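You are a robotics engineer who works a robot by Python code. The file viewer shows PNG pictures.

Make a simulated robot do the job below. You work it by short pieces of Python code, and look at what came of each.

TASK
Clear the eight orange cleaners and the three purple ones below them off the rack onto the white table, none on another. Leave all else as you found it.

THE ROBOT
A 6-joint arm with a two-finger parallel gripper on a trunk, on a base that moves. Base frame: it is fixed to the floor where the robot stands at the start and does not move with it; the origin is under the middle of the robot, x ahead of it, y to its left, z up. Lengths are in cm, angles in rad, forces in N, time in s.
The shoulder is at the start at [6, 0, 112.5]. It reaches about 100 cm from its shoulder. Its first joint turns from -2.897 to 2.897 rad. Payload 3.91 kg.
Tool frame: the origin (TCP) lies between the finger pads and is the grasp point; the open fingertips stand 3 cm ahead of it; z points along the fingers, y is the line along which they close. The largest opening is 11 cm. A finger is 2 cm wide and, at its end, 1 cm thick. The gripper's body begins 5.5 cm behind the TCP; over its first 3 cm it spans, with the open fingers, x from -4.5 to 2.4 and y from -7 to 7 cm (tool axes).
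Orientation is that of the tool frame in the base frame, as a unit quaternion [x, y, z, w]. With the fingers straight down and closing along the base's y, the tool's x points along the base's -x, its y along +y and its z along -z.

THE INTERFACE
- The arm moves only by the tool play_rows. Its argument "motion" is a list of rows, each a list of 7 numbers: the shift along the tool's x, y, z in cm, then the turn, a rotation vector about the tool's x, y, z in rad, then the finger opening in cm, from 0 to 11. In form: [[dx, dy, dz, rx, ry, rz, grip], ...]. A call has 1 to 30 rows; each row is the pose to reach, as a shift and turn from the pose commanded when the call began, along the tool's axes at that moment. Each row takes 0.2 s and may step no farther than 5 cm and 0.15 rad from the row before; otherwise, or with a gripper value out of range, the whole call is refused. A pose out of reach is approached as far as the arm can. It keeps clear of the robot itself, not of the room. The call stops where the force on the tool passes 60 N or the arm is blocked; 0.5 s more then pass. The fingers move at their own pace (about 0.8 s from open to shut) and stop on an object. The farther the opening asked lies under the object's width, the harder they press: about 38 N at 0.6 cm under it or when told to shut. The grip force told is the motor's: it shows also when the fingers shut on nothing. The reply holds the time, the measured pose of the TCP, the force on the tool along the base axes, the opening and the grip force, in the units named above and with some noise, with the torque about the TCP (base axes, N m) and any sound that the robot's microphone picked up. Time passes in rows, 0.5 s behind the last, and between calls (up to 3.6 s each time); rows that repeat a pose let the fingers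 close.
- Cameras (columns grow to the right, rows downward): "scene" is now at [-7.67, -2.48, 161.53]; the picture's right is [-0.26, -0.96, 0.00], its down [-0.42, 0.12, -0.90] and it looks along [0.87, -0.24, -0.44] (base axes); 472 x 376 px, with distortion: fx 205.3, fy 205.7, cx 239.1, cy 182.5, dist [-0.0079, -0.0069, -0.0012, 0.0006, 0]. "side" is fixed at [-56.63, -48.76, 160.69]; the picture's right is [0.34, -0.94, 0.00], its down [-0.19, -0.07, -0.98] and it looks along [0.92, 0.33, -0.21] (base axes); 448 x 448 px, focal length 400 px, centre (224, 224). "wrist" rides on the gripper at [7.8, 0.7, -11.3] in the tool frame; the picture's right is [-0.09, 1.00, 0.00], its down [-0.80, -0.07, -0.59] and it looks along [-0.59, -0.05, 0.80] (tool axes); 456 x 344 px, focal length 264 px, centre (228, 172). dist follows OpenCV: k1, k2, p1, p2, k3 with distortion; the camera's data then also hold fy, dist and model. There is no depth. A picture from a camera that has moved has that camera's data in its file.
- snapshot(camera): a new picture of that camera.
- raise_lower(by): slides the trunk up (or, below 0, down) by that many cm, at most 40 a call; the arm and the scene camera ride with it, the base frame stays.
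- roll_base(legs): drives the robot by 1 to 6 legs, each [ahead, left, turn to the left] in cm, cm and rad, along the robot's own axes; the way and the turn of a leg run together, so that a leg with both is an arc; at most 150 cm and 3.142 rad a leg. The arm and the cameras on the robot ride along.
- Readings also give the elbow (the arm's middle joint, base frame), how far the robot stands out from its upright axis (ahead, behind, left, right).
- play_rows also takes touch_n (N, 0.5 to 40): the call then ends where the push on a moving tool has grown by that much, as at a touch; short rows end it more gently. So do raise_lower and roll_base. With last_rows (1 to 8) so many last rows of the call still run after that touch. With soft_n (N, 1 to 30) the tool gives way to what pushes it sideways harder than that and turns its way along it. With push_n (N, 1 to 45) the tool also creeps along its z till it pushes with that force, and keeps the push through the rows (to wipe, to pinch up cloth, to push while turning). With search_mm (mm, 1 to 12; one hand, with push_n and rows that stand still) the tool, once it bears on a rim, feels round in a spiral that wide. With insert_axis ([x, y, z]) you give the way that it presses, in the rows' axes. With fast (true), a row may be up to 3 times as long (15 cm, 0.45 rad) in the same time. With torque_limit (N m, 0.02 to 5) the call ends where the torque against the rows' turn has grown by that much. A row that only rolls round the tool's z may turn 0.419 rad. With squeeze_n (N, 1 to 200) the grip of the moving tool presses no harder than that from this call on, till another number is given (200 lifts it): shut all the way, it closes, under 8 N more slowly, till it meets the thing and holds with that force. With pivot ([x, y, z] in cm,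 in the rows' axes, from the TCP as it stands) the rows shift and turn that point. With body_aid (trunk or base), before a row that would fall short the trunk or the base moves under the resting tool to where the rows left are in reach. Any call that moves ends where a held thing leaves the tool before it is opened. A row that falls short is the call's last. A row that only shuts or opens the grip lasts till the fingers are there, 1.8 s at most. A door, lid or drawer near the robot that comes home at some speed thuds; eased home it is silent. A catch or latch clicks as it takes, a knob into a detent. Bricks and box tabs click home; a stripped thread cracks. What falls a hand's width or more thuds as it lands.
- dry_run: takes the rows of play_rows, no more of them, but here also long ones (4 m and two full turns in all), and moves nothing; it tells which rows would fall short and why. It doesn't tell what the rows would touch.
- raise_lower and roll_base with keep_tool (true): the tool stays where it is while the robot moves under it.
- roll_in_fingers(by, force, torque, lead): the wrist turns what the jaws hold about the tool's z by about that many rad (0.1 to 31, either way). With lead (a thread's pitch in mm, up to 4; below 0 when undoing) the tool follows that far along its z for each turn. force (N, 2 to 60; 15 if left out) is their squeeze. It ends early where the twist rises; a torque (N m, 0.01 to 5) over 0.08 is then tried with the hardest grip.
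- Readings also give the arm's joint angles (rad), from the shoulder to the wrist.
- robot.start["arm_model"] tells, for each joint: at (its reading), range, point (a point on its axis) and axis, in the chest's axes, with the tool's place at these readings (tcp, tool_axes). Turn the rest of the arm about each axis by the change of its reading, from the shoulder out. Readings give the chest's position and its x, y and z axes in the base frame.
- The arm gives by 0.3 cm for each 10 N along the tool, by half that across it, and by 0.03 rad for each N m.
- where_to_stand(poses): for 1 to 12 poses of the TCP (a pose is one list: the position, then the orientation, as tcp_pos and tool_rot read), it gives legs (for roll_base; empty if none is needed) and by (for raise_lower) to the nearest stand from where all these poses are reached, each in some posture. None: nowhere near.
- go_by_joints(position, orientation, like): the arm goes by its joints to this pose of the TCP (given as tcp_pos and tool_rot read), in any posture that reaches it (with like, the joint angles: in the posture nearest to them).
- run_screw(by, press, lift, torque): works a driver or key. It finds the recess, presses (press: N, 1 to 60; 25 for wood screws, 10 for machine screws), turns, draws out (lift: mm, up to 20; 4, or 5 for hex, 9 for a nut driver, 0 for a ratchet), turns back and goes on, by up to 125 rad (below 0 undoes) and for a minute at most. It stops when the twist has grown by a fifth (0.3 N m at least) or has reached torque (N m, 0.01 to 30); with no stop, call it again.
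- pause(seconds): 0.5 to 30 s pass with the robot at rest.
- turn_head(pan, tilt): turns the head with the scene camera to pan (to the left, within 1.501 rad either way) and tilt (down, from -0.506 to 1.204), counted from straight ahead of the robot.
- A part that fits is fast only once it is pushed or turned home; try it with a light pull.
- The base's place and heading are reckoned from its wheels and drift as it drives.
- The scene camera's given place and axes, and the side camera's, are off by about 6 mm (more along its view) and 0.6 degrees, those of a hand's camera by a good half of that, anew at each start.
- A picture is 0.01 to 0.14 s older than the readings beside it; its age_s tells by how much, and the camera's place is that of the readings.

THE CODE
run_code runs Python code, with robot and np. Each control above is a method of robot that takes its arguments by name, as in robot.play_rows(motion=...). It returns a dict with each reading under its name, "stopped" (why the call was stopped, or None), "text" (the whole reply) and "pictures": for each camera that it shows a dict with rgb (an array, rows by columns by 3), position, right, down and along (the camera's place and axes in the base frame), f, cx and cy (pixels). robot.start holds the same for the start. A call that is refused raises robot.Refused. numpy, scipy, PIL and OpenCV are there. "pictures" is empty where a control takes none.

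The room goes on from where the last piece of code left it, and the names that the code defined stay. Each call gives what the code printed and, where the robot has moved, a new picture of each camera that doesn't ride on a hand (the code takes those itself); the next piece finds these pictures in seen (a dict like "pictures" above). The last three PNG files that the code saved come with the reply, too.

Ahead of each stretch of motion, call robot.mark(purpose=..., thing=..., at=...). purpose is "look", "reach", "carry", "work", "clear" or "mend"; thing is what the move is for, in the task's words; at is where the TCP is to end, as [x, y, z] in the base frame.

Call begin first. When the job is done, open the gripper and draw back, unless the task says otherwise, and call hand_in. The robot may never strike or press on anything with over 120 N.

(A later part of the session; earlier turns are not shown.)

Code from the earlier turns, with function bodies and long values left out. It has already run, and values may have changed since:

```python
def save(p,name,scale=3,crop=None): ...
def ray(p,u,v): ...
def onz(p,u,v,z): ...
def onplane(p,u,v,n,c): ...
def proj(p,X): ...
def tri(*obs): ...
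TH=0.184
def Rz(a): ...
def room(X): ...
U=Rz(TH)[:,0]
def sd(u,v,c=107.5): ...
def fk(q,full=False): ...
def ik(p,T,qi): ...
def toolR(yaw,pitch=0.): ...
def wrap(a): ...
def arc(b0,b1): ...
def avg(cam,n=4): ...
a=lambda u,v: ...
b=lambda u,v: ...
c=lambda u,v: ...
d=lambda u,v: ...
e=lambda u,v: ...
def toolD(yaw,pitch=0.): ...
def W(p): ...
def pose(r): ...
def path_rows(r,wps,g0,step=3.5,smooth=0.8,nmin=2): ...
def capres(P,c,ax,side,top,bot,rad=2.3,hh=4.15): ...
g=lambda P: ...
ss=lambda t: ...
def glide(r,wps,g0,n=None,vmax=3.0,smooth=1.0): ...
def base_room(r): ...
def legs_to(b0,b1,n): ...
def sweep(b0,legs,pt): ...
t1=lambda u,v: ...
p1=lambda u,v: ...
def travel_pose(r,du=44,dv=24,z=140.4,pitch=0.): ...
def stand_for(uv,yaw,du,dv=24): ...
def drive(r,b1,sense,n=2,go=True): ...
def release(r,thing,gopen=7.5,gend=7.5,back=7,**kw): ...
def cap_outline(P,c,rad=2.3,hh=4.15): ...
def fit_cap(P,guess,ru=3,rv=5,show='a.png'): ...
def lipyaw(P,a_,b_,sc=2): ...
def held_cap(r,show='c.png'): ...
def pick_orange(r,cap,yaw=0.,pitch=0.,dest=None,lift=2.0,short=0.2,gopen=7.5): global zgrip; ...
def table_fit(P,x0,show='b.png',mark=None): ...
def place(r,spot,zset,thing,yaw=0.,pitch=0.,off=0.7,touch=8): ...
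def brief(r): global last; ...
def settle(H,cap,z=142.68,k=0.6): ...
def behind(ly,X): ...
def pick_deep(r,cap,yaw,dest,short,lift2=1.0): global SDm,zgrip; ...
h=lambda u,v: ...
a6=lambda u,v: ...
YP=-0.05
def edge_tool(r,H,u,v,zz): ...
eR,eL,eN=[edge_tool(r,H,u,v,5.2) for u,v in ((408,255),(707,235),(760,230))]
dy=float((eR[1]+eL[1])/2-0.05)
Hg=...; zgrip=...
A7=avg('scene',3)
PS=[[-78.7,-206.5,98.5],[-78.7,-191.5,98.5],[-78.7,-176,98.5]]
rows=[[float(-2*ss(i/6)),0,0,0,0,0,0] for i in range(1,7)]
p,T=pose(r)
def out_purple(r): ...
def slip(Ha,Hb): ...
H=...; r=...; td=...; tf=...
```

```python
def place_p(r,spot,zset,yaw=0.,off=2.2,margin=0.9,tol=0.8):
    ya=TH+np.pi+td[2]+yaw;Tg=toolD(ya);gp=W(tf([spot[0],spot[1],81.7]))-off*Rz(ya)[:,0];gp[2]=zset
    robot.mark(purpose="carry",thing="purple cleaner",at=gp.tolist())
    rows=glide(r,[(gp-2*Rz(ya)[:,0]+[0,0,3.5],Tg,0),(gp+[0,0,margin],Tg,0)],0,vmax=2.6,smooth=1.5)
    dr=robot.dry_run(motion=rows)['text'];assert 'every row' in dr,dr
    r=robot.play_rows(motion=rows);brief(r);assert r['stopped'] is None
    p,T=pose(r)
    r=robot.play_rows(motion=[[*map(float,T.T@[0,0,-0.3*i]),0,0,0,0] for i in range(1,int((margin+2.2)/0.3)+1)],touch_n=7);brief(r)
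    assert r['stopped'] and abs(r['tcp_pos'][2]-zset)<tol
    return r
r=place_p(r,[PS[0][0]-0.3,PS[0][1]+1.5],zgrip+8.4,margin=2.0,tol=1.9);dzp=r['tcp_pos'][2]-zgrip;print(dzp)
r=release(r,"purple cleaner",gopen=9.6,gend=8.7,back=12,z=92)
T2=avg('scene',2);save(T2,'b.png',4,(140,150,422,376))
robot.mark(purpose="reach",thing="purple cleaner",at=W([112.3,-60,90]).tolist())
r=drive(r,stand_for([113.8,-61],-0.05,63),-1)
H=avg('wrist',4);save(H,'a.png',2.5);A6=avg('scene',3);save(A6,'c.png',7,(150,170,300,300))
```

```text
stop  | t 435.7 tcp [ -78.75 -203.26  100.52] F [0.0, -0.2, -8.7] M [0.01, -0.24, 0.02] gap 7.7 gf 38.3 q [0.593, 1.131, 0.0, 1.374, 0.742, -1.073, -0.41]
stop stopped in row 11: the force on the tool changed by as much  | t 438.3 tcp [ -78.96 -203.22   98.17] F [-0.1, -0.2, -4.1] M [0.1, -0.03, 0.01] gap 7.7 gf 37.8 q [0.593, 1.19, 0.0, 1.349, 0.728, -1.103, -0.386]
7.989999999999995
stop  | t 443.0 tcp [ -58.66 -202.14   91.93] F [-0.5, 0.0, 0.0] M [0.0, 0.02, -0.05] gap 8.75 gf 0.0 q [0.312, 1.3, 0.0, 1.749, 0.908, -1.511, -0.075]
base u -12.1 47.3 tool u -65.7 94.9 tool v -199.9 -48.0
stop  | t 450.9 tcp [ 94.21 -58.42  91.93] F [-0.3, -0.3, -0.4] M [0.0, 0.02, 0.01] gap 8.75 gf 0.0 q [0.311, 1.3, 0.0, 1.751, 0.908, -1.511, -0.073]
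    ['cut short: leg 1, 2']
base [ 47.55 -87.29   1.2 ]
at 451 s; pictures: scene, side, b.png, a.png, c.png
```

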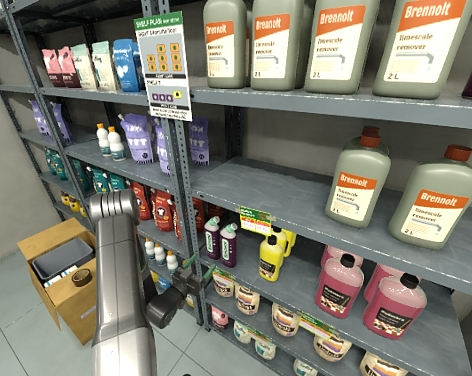

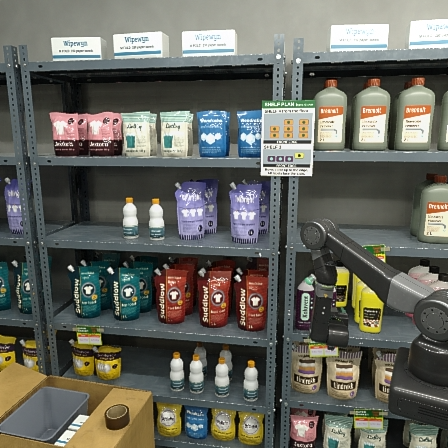

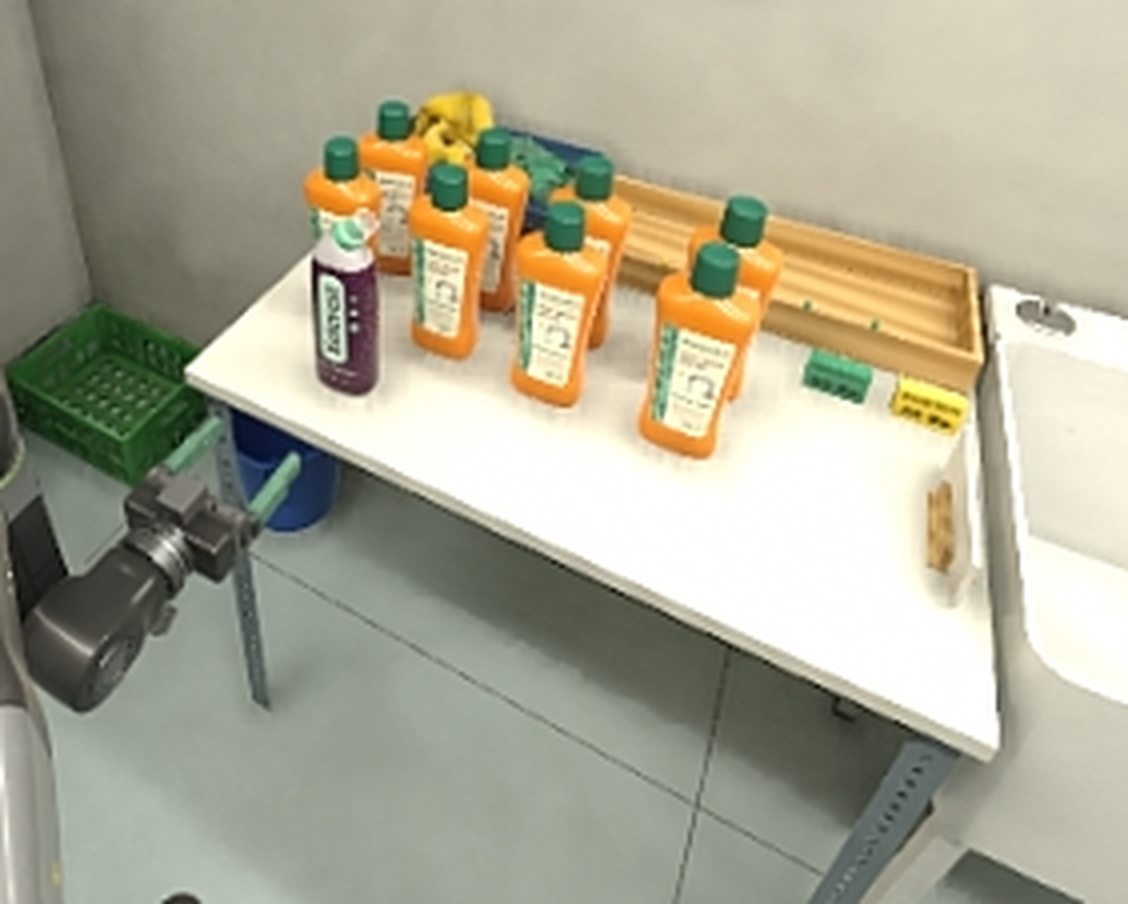

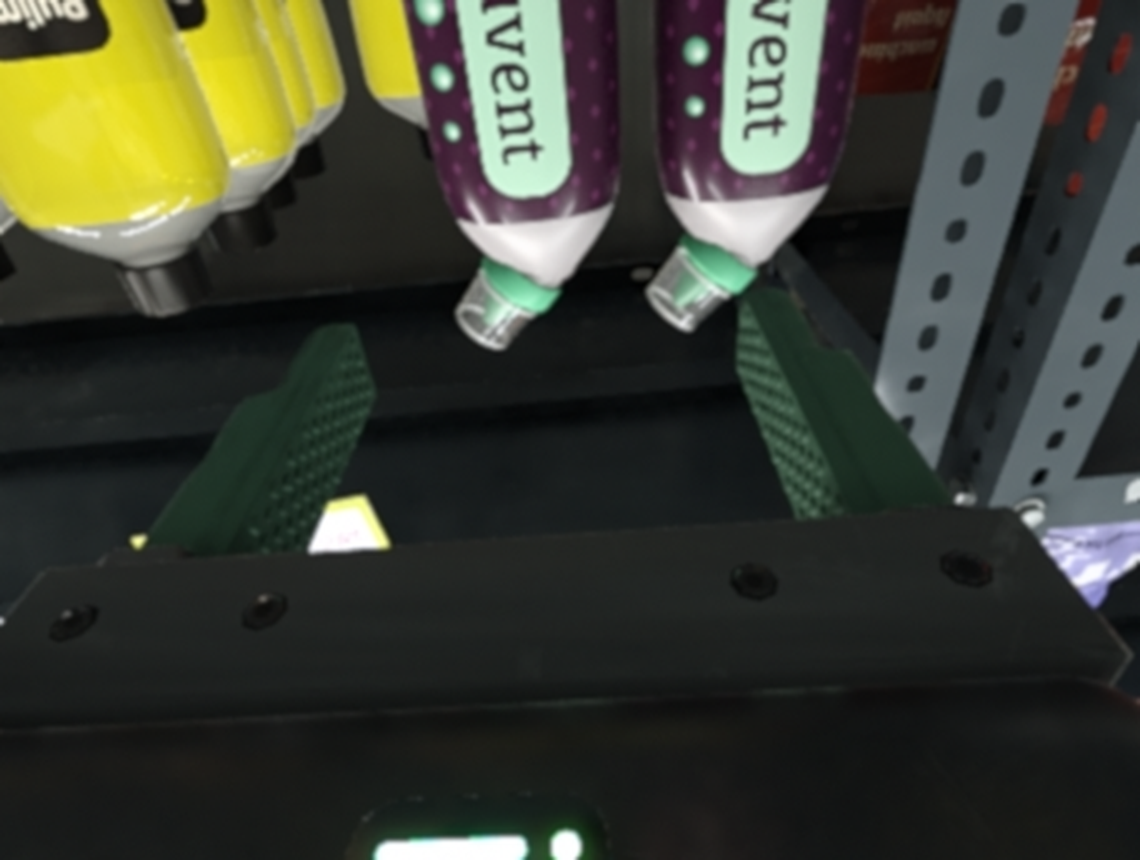

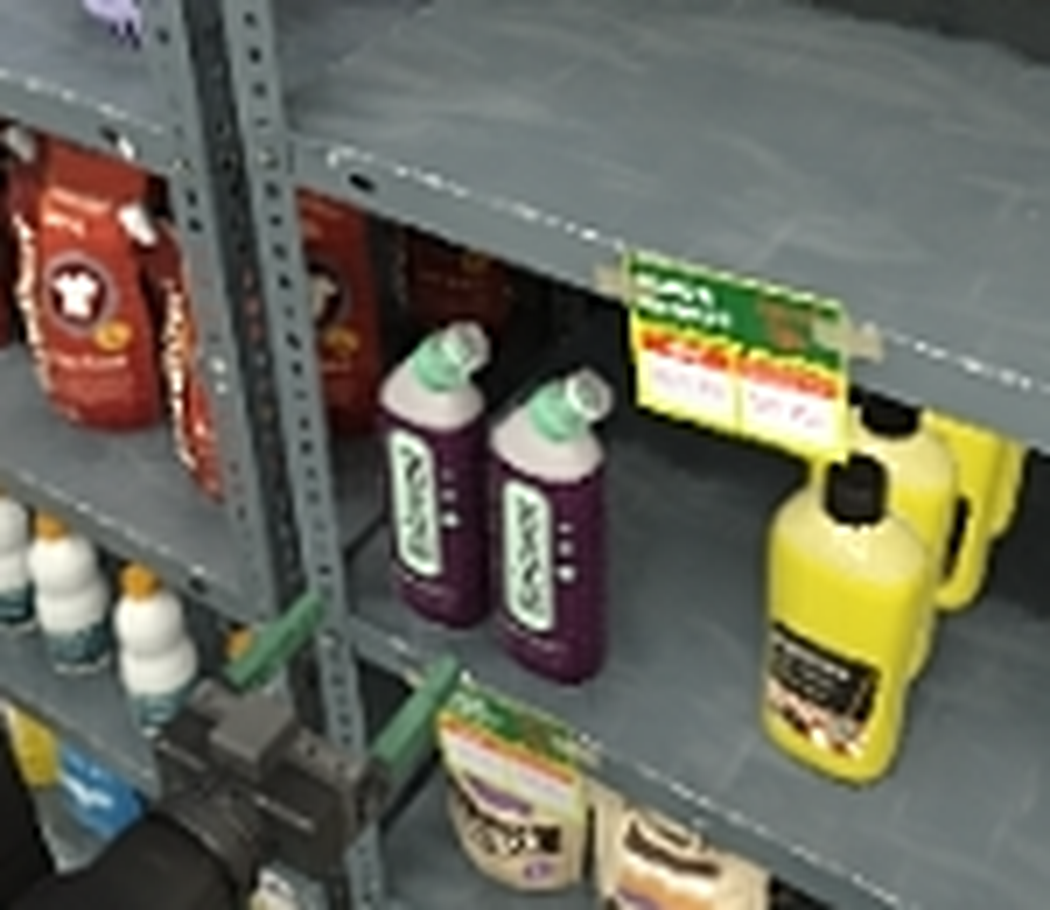

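```python
Hp2=H;h=lambda u,v:(Hp2,u/2.5,v/2.5);a6=lambda u,v:(A6,150+u/7,170+v/7)
lab=onz(*h(527,199),92.58);print('label',room(lab),'tri',room(tri(h(527,199),a6(523,483))[0]),'tip',room(tri(h(478,329),a6(589,396))[0]))
lab1=onz(*h(765,174),92.58);print('label1',room(lab1),room(tri(h(765,174),a6(408,433))[0]))
uc=lab@U+1.5
eR,eL,eN,eN2=[onplane(*h(*q),U,uc+k) for q,k in (((433,152),-0.2),((620,142),0.2),((657,138),0.3),((851,118),0))];print(room(eR),room(eL),room(eN),room(eN2))
print('post',[room(onplane(*h(*q),U,lab1@U-2.3)) for q in ((940,90),(925,165),(1032,90))])
Tg=toolD(TH+YP);f=Tg[:,2];lf=Tg[:,1]
cen=(eR+eL)/2+0.63*lf;cen[2]=90
gp=cen-0.85*f
robot.mark(purpose="reach",thing="purple cleaner",at=gp.tolist())
r=robot.play_rows(motion=glide(r,[(gp-4.6*f,Tg,8.7)],8.7,vmax=3));brief(r)
H=avg('wrist',3);save(H,'a.png',2.5)
```

```text
label [111.12 -60.49  92.58] tri [109.58 -60.05  92.27] tip [112.22 -63.62  99.18]
label1 [111.83 -50.4   92.58] [110.15 -50.5   92.23]
[112.42 -64.38  90.68] [112.82 -56.41  91.03] [112.92 -54.83  91.02] [112.62 -46.87  90.84]
post [array([109.53, -44.94,  89.46]), array([109.53, -44.88,  92.07]), array([109.53, -41.65,  89.73])]
stop  | t 453.2 tcp [107.12 -59.32  90.07] F [0.2, 1.3, 0.3] M [-0.03, 0.01, 0.03] gap 8.75 gf 0.0 q [0.536, 1.342, 0.0, 1.47, 0.745, -1.33, -0.218]
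at 453 s; pictures: scene, side, a.png
```

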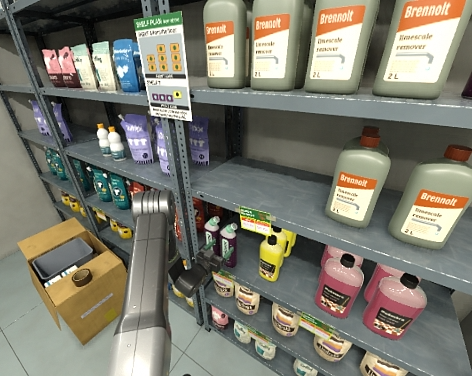

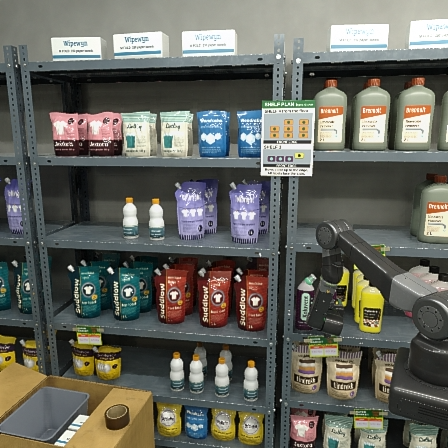

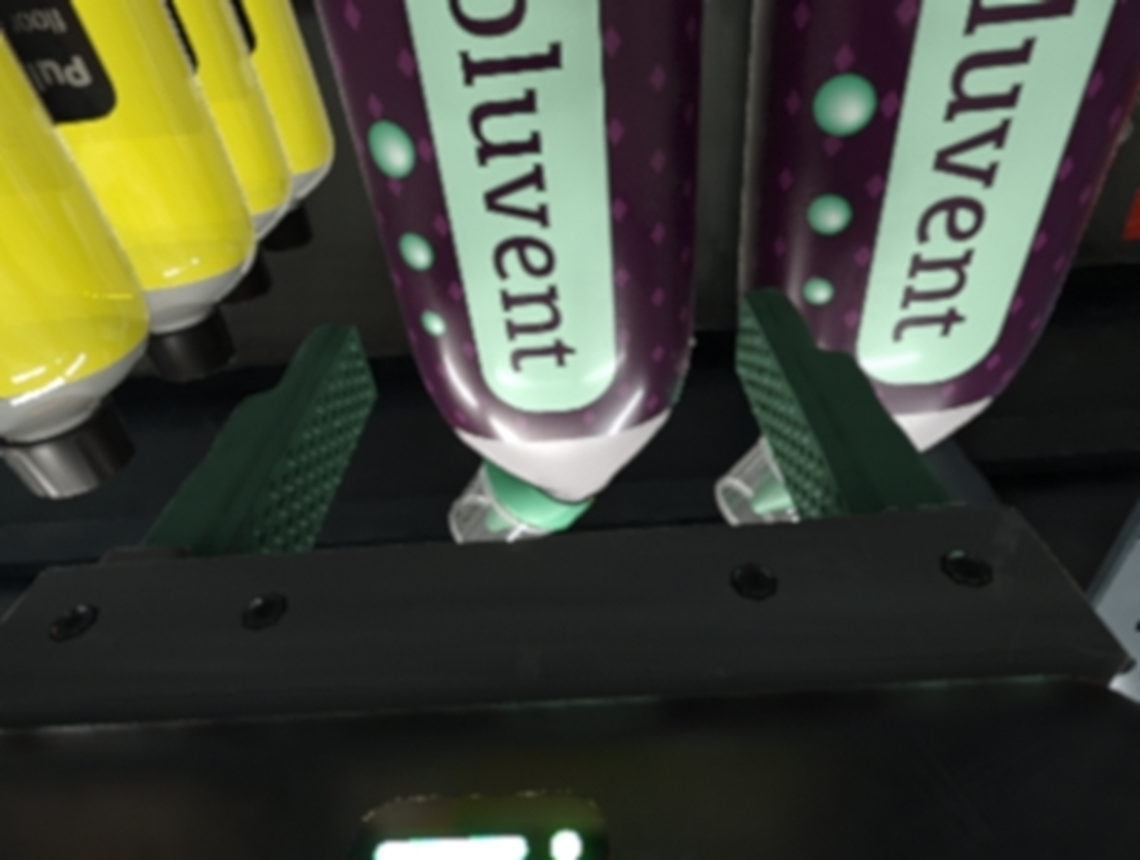

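```python
eR,eL,eN=[edge_tool(r,H,u,v,5.0) for u,v in ((392,255),(696,235),(744,230))];print(eR,eL,eN)
Hp2b=H
dy=float((eR[1]+eL[1])/2-0.13);assert abs(dy)<0.4
rows=[[0,dy*min(1,i/2),4.45*min(1,i/9),0,0,0,8.7] for i in range(1,10)]
r=robot.play_rows(motion=rows,touch_n=3);brief(r)
assert r['stopped'] is None
r=robot.play_rows(motion=[[0,0,0,0,0,0,0]]*3);brief(r);zgrip=r['tcp_pos'][2]
Hg=avg('wrist',2);save(Hg,'a.png',2);assert 7.5<r['finger_gap']<8.1
robot.mark(purpose="carry",thing="purple cleaner",at=W(PS[1]).tolist())
def out_purple(r,lift=2.4,n=17):
    p,T=pose(r);f=T[:,2]*[1,1,0];pe,_=travel_pose(r);back=(p-pe)@f+1;rows=[]
    for i in range(1,n+6):
        b_=back*ss((i-4)/(n-4));up=lift*ss(i/6)+(103-p[2]-lift)*ss((i-11)/(n-6))
        rows.append([*map(float,T.T@(np.array([0,0,up])-f*b_)),0,0,0,0])
    r=robot.play_rows(motion=rows);brief(r);return r
r=out_purple(r)
H=avg('wrist',2);save(H,'c.png',2)
if slip(Hg,H)>0.8 and r['stopped'] is None:
    r=drive(r,stand_for(tf([*PS[1][:2],81.7]),np.pi+td[2],68),+1)
    T3=avg('scene',2);td,tf=table_fit(T3,td+[0,2,0],mark=PS[1])
    H=avg('wrist',2);save(H,'c.png',2);slip(Hg,H)
```

```text
[ 2.04 -3.83  5.  ] [1.88 3.88 5.  ] [1.9  5.07 5.  ]
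stop  | t 455.5 tcp [111.59 -59.74  89.95] F [0.9, -0.2, -0.2] M [-0.01, -0.01, -0.01] gap 8.75 gf 0.1 q [0.595, 1.354, 0.0, 1.372, 0.7, -1.25, -0.262]
stop  | t 456.9 tcp [111.56 -59.78  89.95] F [1.1, 2.0, 0.4] M [0.05, -0.06, 0.03] gap 7.69 gf 38.1 q [0.597, 1.351, 0.0, 1.374, 0.698, -1.248, -0.262]
    ['mean force: [0.32, 0.8, 0.03]']
stop  | t 461.6 tcp [ 93.1  -58.96 103.06] F [-0.5, 0.1, -8.4] M [-0.03, 0.17, 0.01] gap 7.69 gf 38.0 q [0.293, 0.984, 0.0, 1.883, 0.976, -1.421, -0.222]
label overlap 0.954
base u -9.5 46.7 tool u -61.5 91.5 tool v -190.3 -46.7
stop  | t 469.6 tcp [ -54.41 -192.36  102.96] F [0.9, 0.4, -7.9] M [0.03, -0.17, -0.01] gap 7.69 gf 38.3 q [0.293, 0.984, 0.0, 1.887, 0.976, -1.421, -0.222]
    ['cut short: leg 1, 2']
base [  -8.19 -165.15   -1.95]
table drift [-1.69  4.82] -0.048 score 173.9
label overlap 0.948
at 470 s; pictures: scene, side, a.png, b.png, c.png
```

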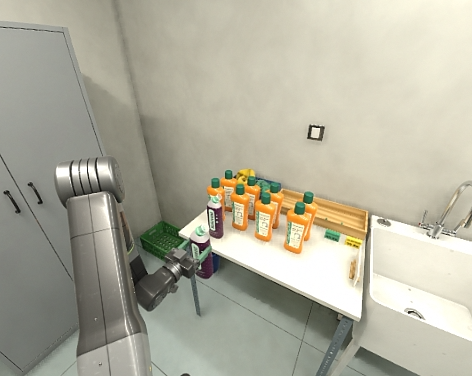

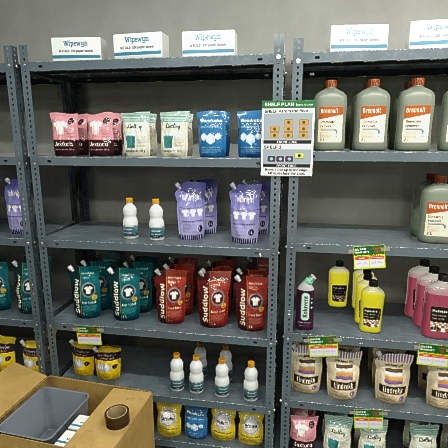

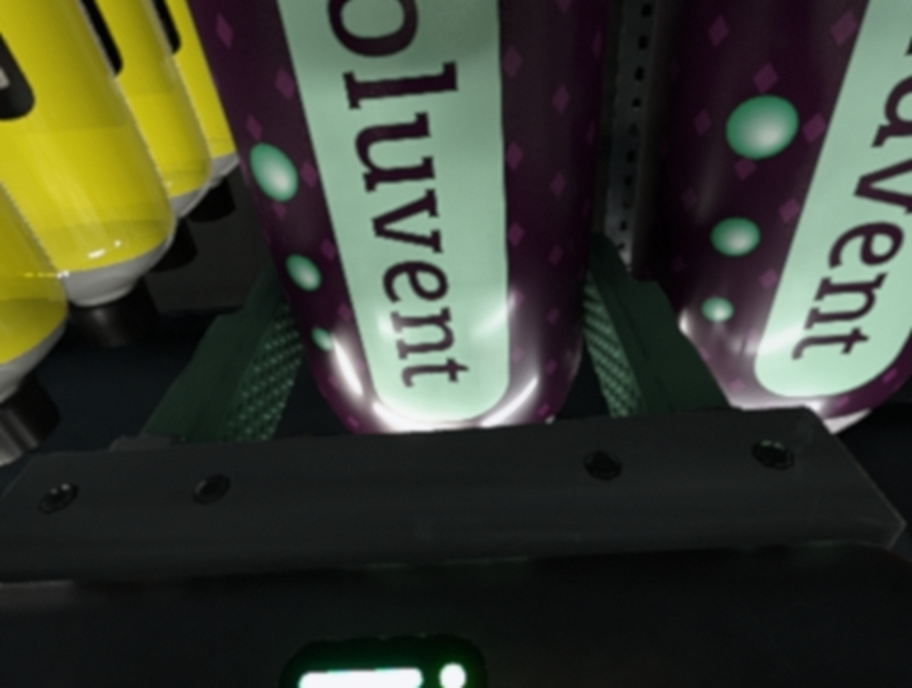

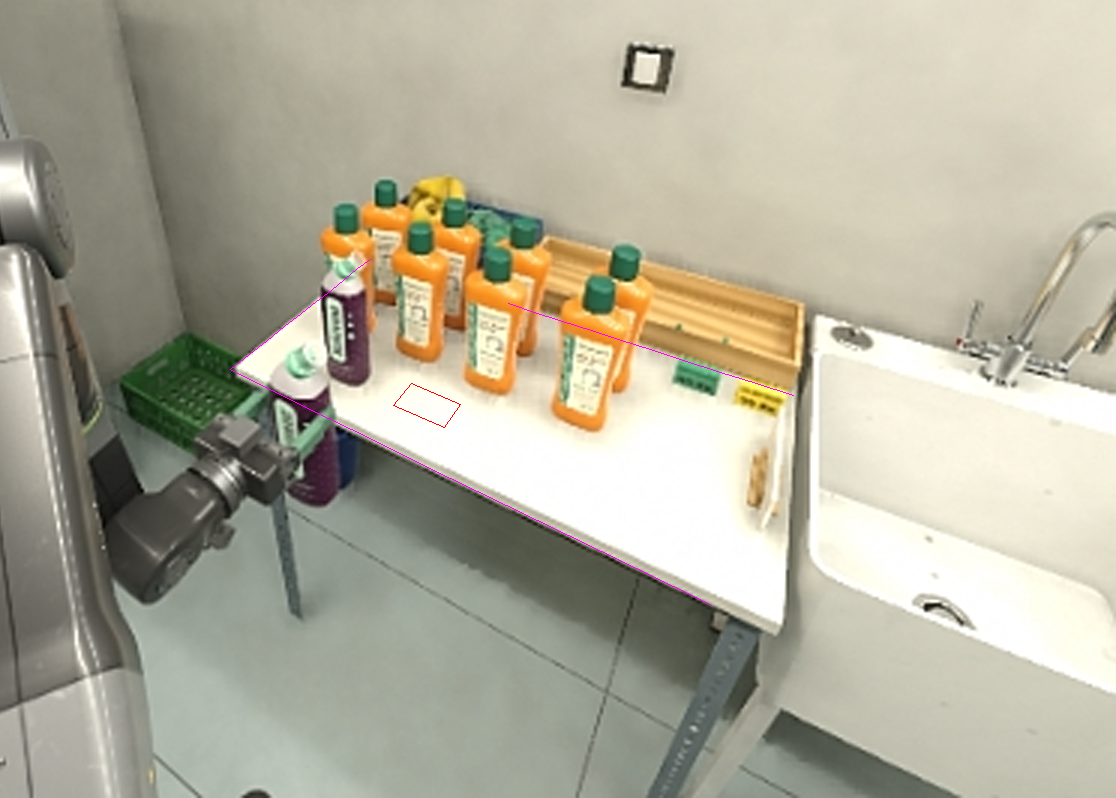

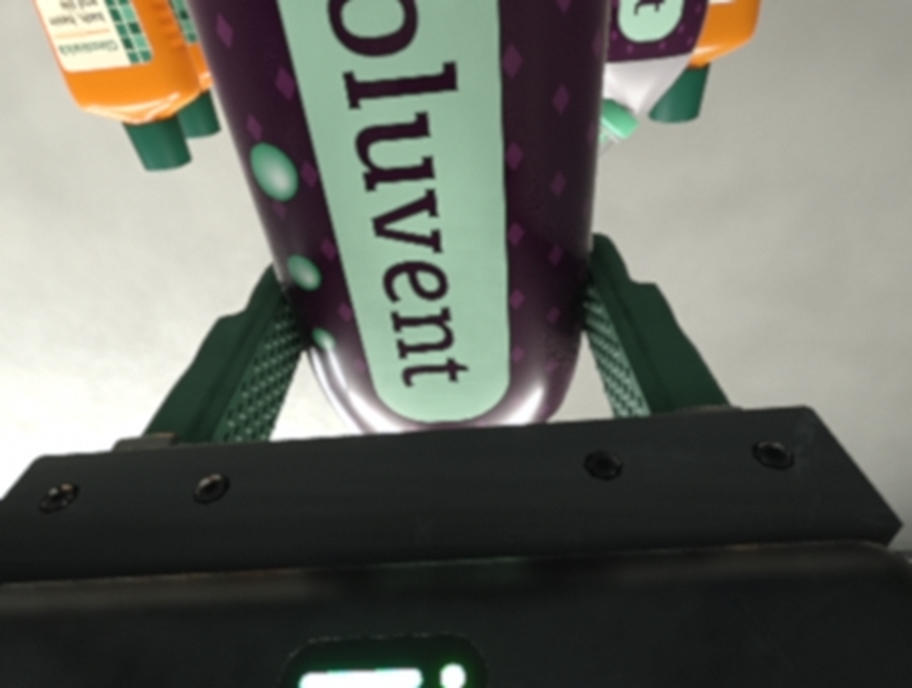

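```python
r=place_p(r,[PS[1][0]-0.4,PS[1][1]-0.5],zgrip+dzp,off=1.9)
r=release(r,"purple cleaner",gopen=9.6,gend=8.7,back=12,z=92)
T2=avg('scene',2);save(T2,'b.png',4,(130,150,412,376))
Y=0.30
robot.mark(purpose="reach",thing="purple cleaner",at=W([112.8,-50.5,90]).tolist())
r=drive(r,stand_for([114.2,-51.5],Y,64),-1)
H=avg('wrist',4);save(H,'a.png',2.5);A6=avg('scene',3);save(A6,'c.png',7,(150,170,300,300))
```

```text
stop  | t 473.9 tcp [ -79.08 -187.97   98.89] F [0.1, -0.2, -8.3] M [0.03, -0.18, -0.02] gap 7.69 gf 38.4 q [0.719, 1.175, 0.0, 1.36, 0.614, -1.056, -0.332]
stop stopped in row 5: the force on the tool changed by as much a | t 475.5 tcp [ -79.13 -187.88   98.06] F [0.5, -0.1, -3.4] M [0.09, -0.03, 0.0] gap 7.69 gf 38.2 q [0.719, 1.196, 0.0, 1.351, 0.611, -1.07, -0.326]
stop  | t 480.3 tcp [ -55.36 -193.04   91.91] F [0.0, -0.2, 0.5] M [0.01, -0.01, 0.01] gap 8.86 gf 0.1 q [0.312, 1.297, 0.0, 1.752, 0.908, -1.508, -0.075]
base u -8.1 59.9 tool u -58.8 95.4 tool v -191.1 -50.9
stop  | t 487.6 tcp [ 93.13 -55.06  92.04] F [0.7, -0.1, 0.1] M [-0.02, 0.02, 0.03] gap 8.86 gf 0.1 q [0.311, 1.295, 0.0, 1.752, 0.908, -1.508, -0.075]
    ['cut short: leg 1, 2']
base [ 58.96 -98.1    1.55]
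at 488 s; pictures: scene, side, b.png, a.png, c.png
```

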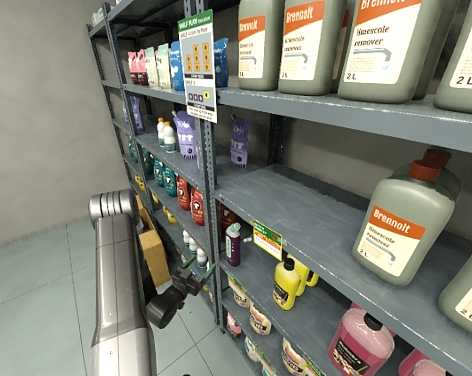

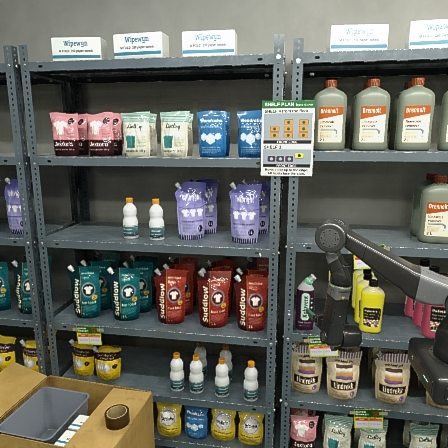

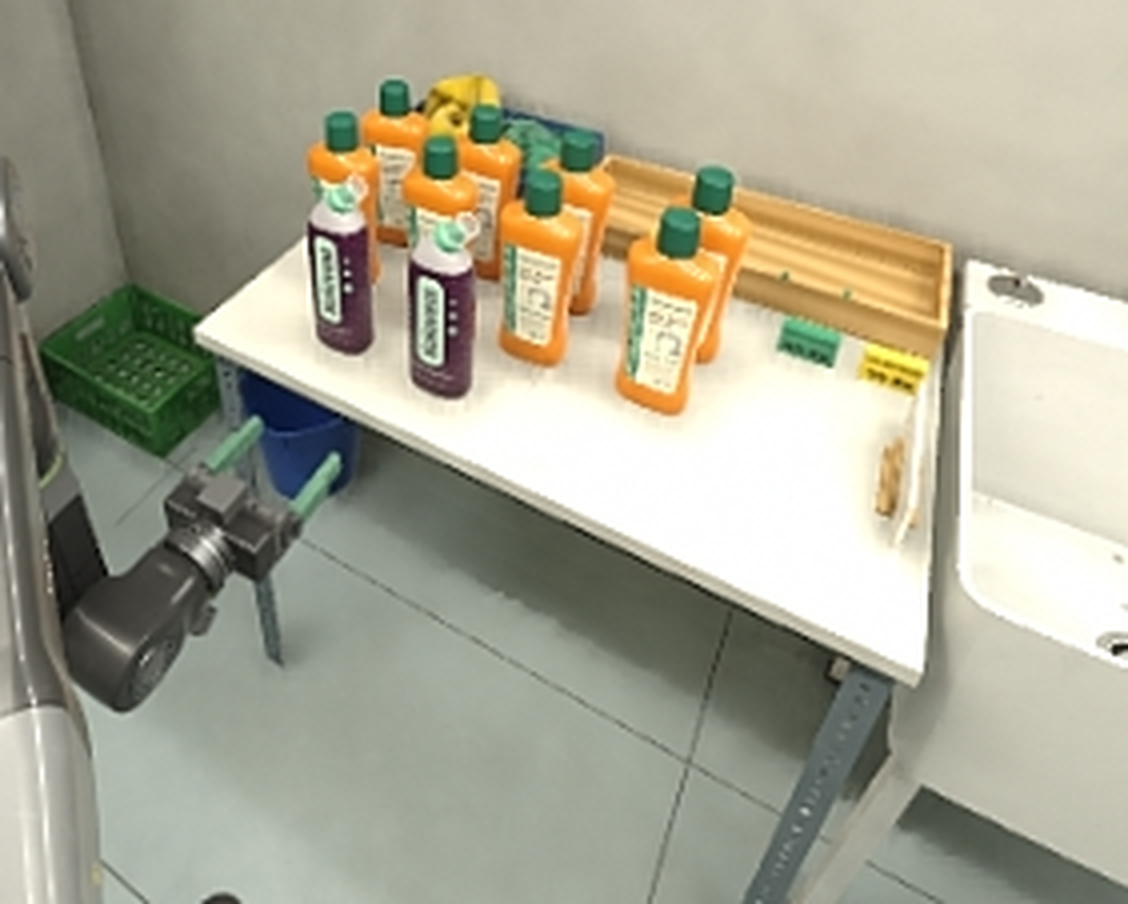

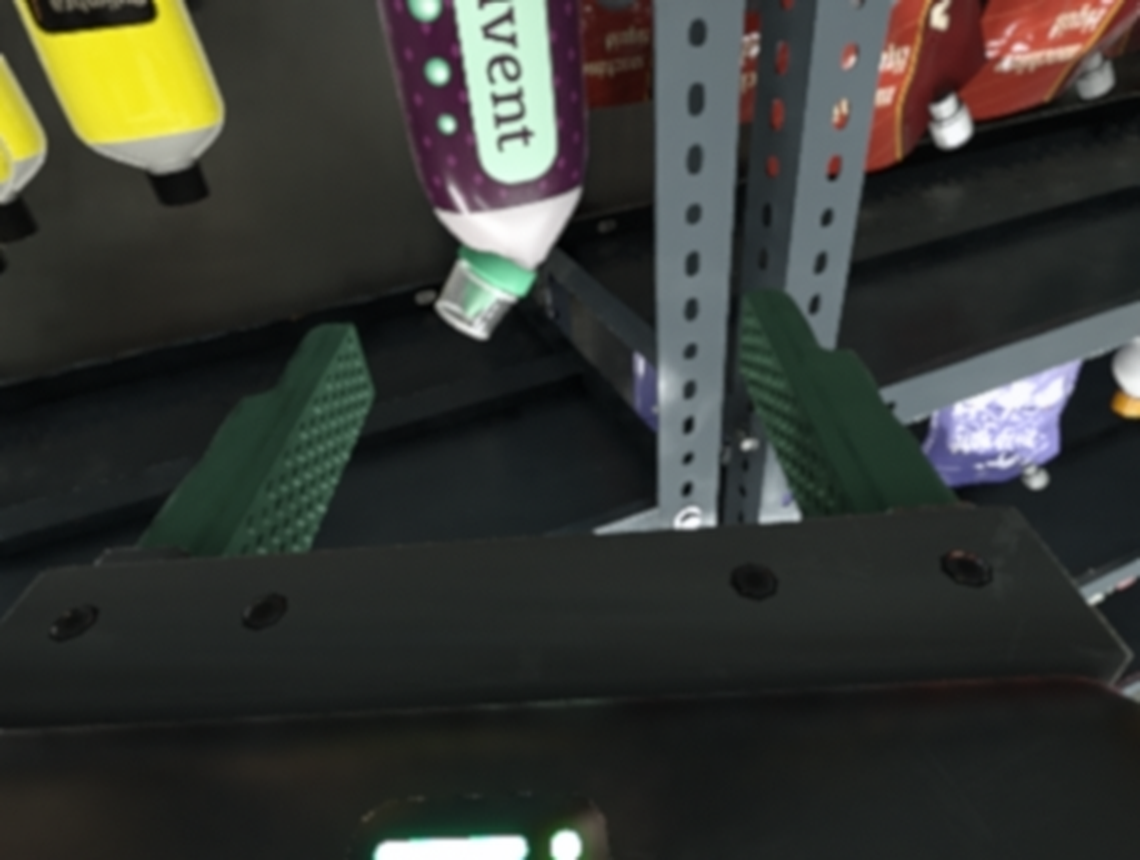

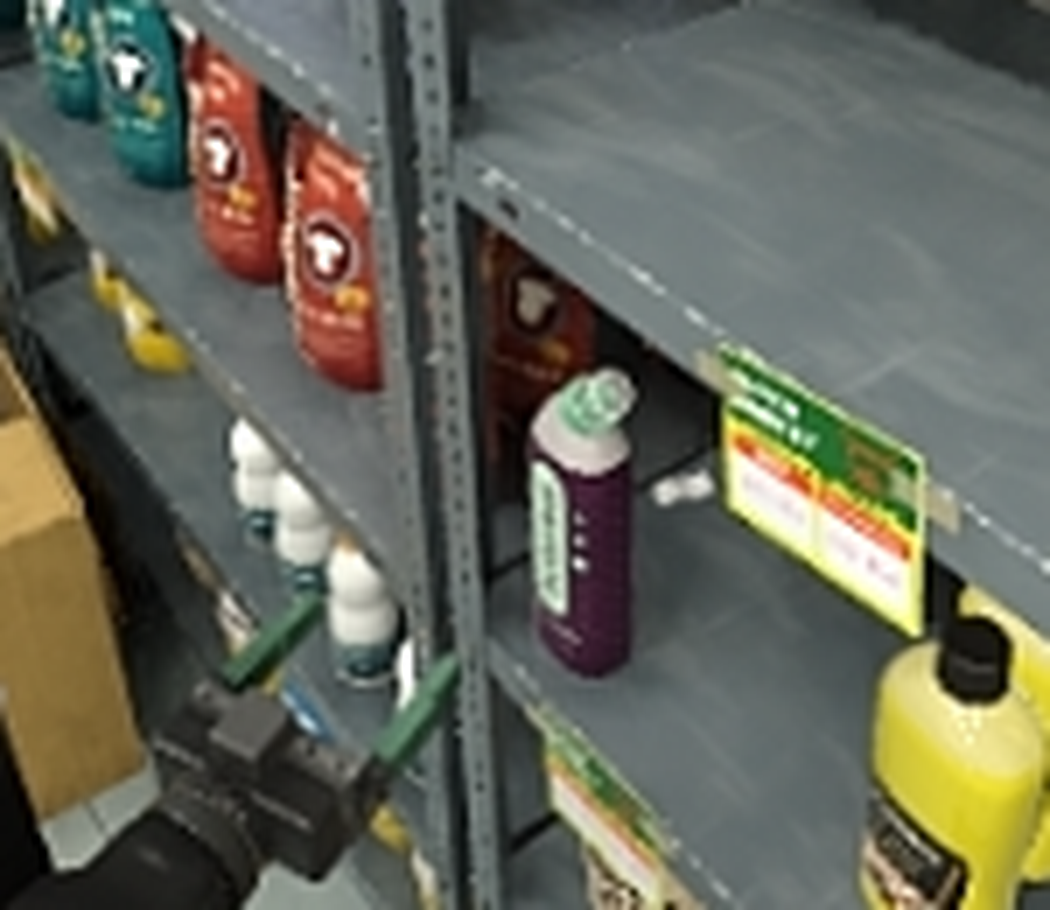

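```python
Hp1=H;h=lambda u,v:(Hp1,u/2.5,v/2.5);a6=lambda u,v:(A6,150+u/7,170+v/7)
Tg=toolD(TH+Y);f=Tg[:,2];lf=Tg[:,1]
lab=onz(*h(519,184),92.58);lt=tri(h(519,184),a6(545,460))[0];print('label',room(lab),'tri',room(lt),'tip',room(tri(h(461,322),a6(615,391))[0]))
dc=lab@f+1.4
eR,eL=[onplane(*h(*q),f,dc+k) for q,k in (((409,142),-0.8),((588,130),0.8))];print(room(eR),room(eL),(eL-eR)@lf)
cen=(eR+eL)/2
for k in (-3,-2,-1): print('post lateral',(onplane(*h(655,120),f,dc+k)-cen)@lf)
cen=cen+0.5*lf;cen[2]=90
gp=cen-0.4*f-0.15*lf
robot.mark(purpose="reach",thing="purple cleaner",at=gp.tolist())
r=robot.play_rows(motion=glide(r,[(gp-5.6*f,Tg,8.7)],8.7,vmax=3));brief(r)
H=avg('wrist',3);save(H,'a.png',2.5);A7=avg('scene',3);save(A7,'c.png',10,(180,200,290,300))
```

```text
label [111.47 -51.07  92.58] tri [110.47 -50.95  92.53] tip [113.29 -54.51  99.39]
[113.39 -55.24  90.53] [112.6  -47.27  91.11] 7.84564725549323
post lateral 6.4624120897749195
post lateral 6.5995307226101545
post lateral 6.7366493554454
stop  | t 490.1 tcp [107.17 -52.66  89.79] F [-0.9, 0.6, 0.0] M [0.0, -0.02, -0.01] gap 8.86 gf 0.1 q [0.572, 1.344, 0.0, 1.475, 0.707, -1.325, -0.206]
at 490 s; pictures: scene, side, a.png, c.png
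```

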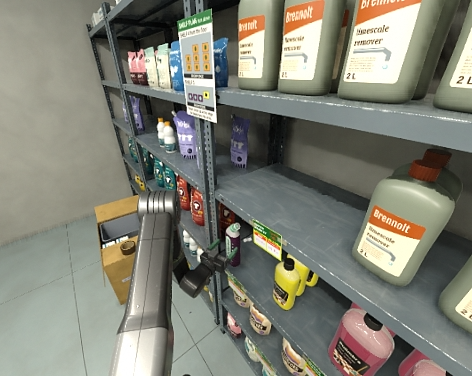

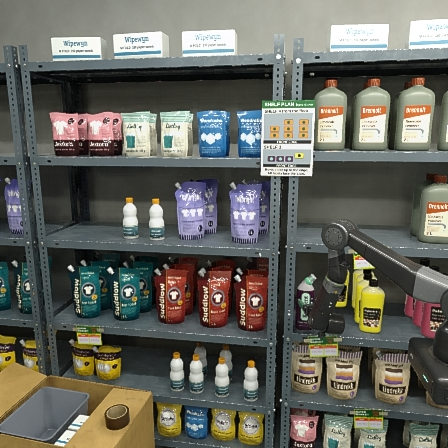

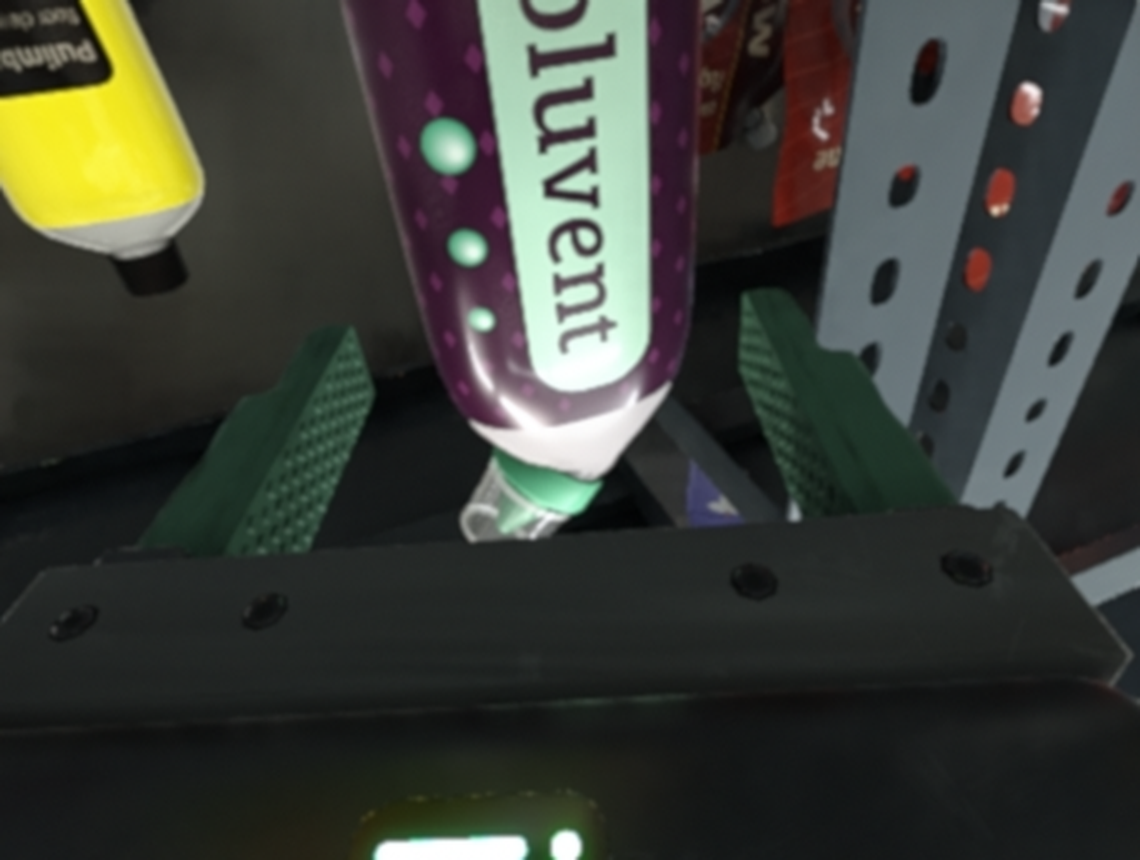

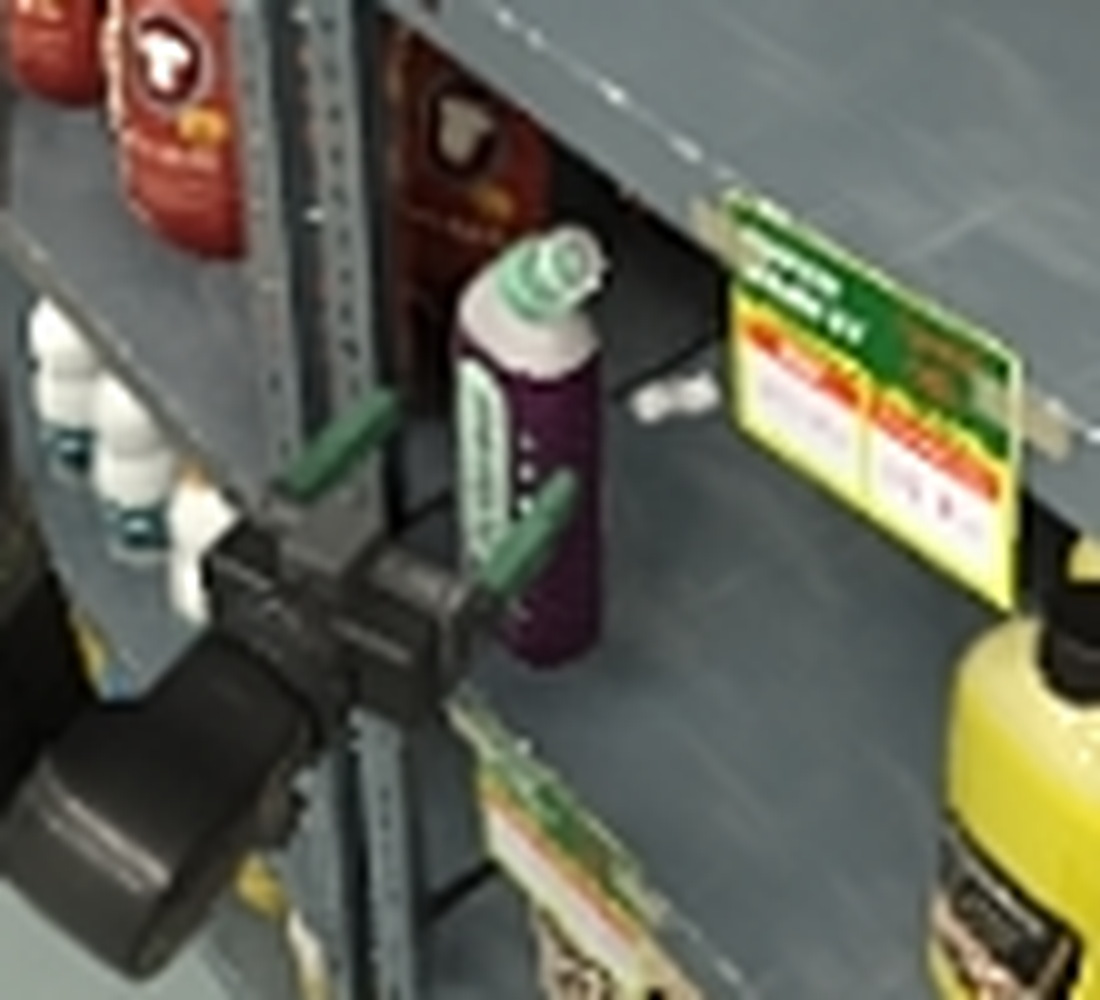

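```python
eR,eL,eN=[edge_tool(r,H,u,v,z_) for u,v,z_ in ((408,255,4.9),(695,225,6.2),(825,265,3))];print(eR,eL,eN)
dy=float((eR[1]+eL[1])/2-0.15);assert abs(dy)<0.45 and eN[1]-dy>6.15
rows=[[0,dy*min(1,i/2),5.6*min(1,i/11),0,0,0,8.7] for i in range(1,12)]
r=robot.play_rows(motion=rows,touch_n=3);brief(r)
assert r['stopped'] is None
r=robot.play_rows(motion=[[0,0,0,0,0,0,0]]*3);brief(r);zgrip=r['tcp_pos'][2]
Hg=avg('wrist',2);save(Hg,'a.png',2);assert 7.0<r['finger_gap']<8.1
robot.mark(purpose="carry",thing="purple cleaner",at=W(PS[2]).tolist())
r=robot.play_rows(motion=[[float(-2*ss(i/6)),0,0,0,0,0,0] for i in range(1,7)]);brief(r)
H=avg('wrist',2);save(H,'c.png',2);slip(Hg,H)
```

```text
[ 1.71 -3.48  4.9 ] [1.38 4.03 6.2 ] [1.35 6.49 3.  ]
stop  | t 492.8 tcp [112.48 -50.94  89.92] F [0.5, -0.4, -0.2] M [0.02, 0.0, 0.02] gap 8.86 gf 0.0 q [0.641, 1.36, 0.0, 1.337, 0.661, -1.213, -0.267]
stop  | t 493.9 tcp [112.45 -50.91  89.9 ] F [1.0, -2.8, 1.0] M [0.0, -0.03, -0.03] gap 7.59 gf 37.7 q [0.639, 1.36, 0.0, 1.335, 0.667, -1.21, -0.269]
    ['mean force: [0.72, -0.67, 0.51]']
stop  | t 495.4 tcp [112.55 -50.79  91.84] F [1.0, -0.3, -8.0] M [-0.04, 0.11, 0.0] gap 7.59 gf 37.9 q [0.639, 1.311, 0.0, 1.367, 0.67, -1.194, -0.283]
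label overlap 0.971
at 495 s; pictures: scene, side, a.png, c.png
```

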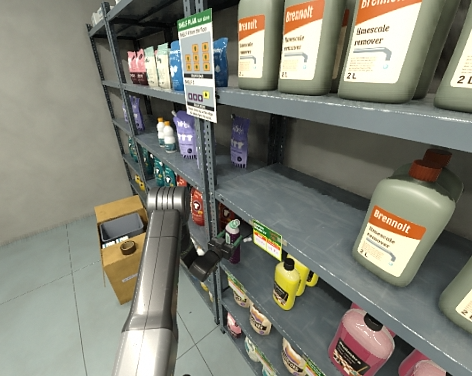

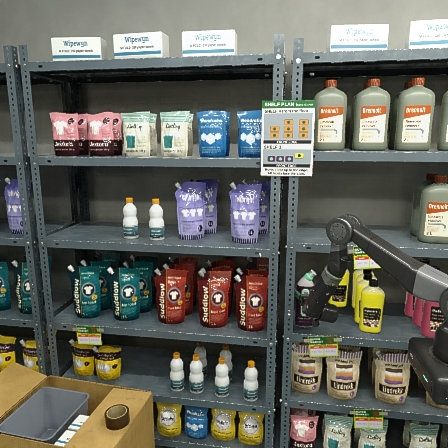

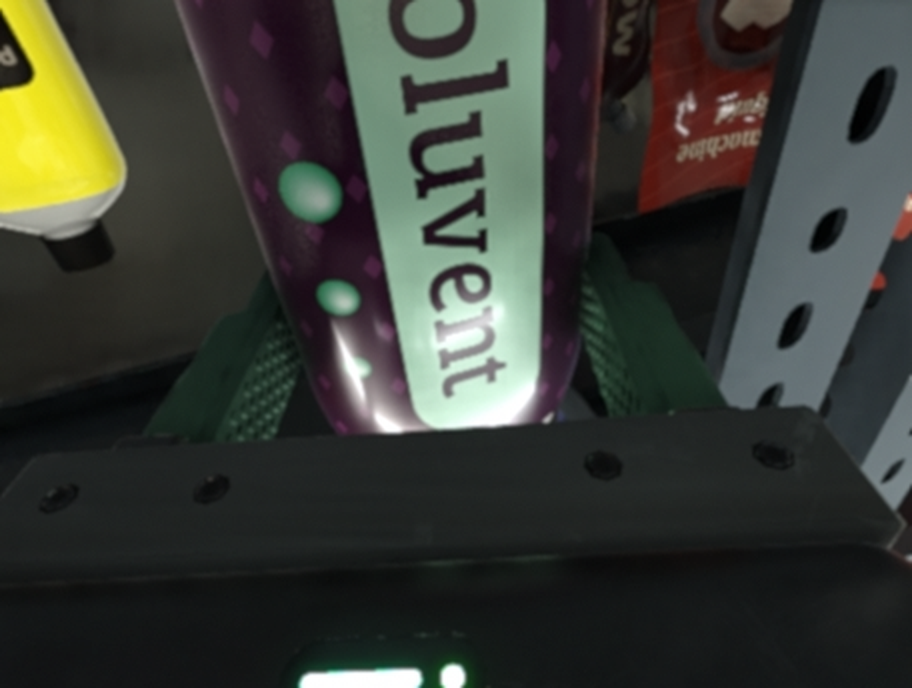

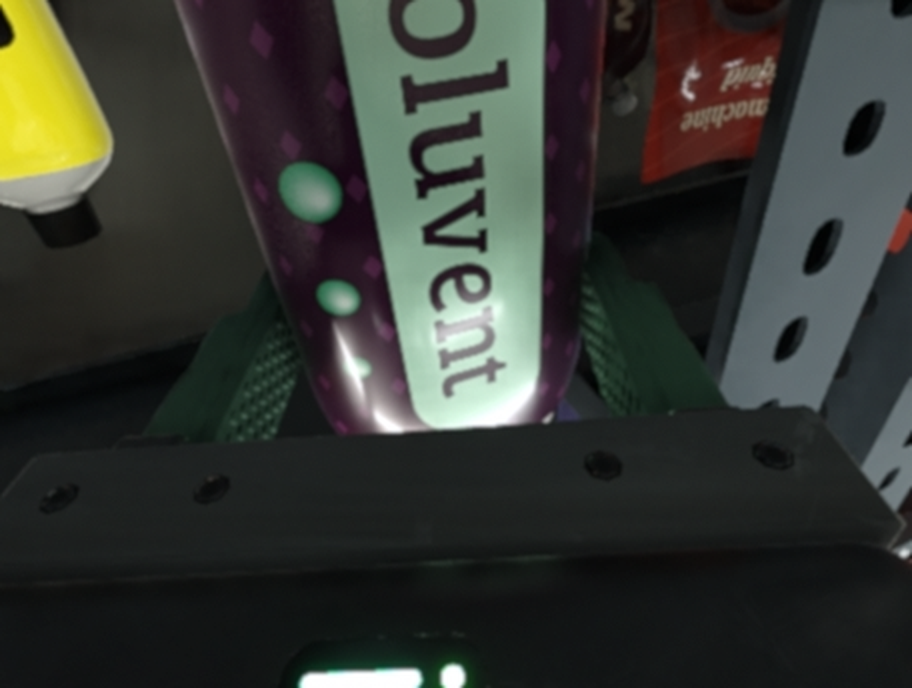

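```python
p,T=pose(r);f=T[:,2]*[1,1,0];pe,_=travel_pose(r);back=(p-pe)@f+1;e_=p-back*f-0.8*T[:,1];e_[2]=103
r=robot.play_rows(motion=glide(r,[(p-3*f+[0,0,0.7]-0.3*T[:,1],None,0),(p-11*f+[0,0,1.5]-0.6*T[:,1],None,0),(e_,None,0)],0,vmax=2.4,smooth=1.5));brief(r)
H=avg('wrist',2);A8=avg('scene',2);save(A8,'a.png',2.5)
if slip(Hg,H)>0.8 and r['stopped'] is None:
    r=drive(r,stand_for(tf([*PS[2][:2],81.7]),np.pi+td[2],68,30),+1)
    T3=avg('scene',2);td,tf=table_fit(T3,td,mark=PS[2])
    H=avg('wrist',2);save(H,'c.png',2);slip(Hg,H)
```

```text
stop  | t 499.0 tcp [ 92.8  -57.8  102.85] F [-0.2, -0.2, -7.5] M [-0.07, 0.11, -0.02] gap 7.59 gf 37.8 q [0.321, 0.984, 0.0, 1.925, 0.948, -1.431, -0.188]
label overlap 0.945
base u -8.3 58.3 tool u -56.1 91.2 tool v -164.5 -48.2
stop  | t 506.1 tcp [ -56.12 -162.25  102.91] F [0.5, -0.8, -8.9] M [-0.03, -0.15, -0.04] gap 7.59 gf 37.9 q [0.323, 0.984, 0.0, 1.927, 0.946, -1.433, -0.187]
    ['cut short: leg 1, 2']
base [  -8.95 -139.23   -2.01]
table drift [-0.39  3.86] -0.026 score 149.4
label overlap 0.917
at 506 s; pictures: scene, side, a.png, b.png, c.png
```

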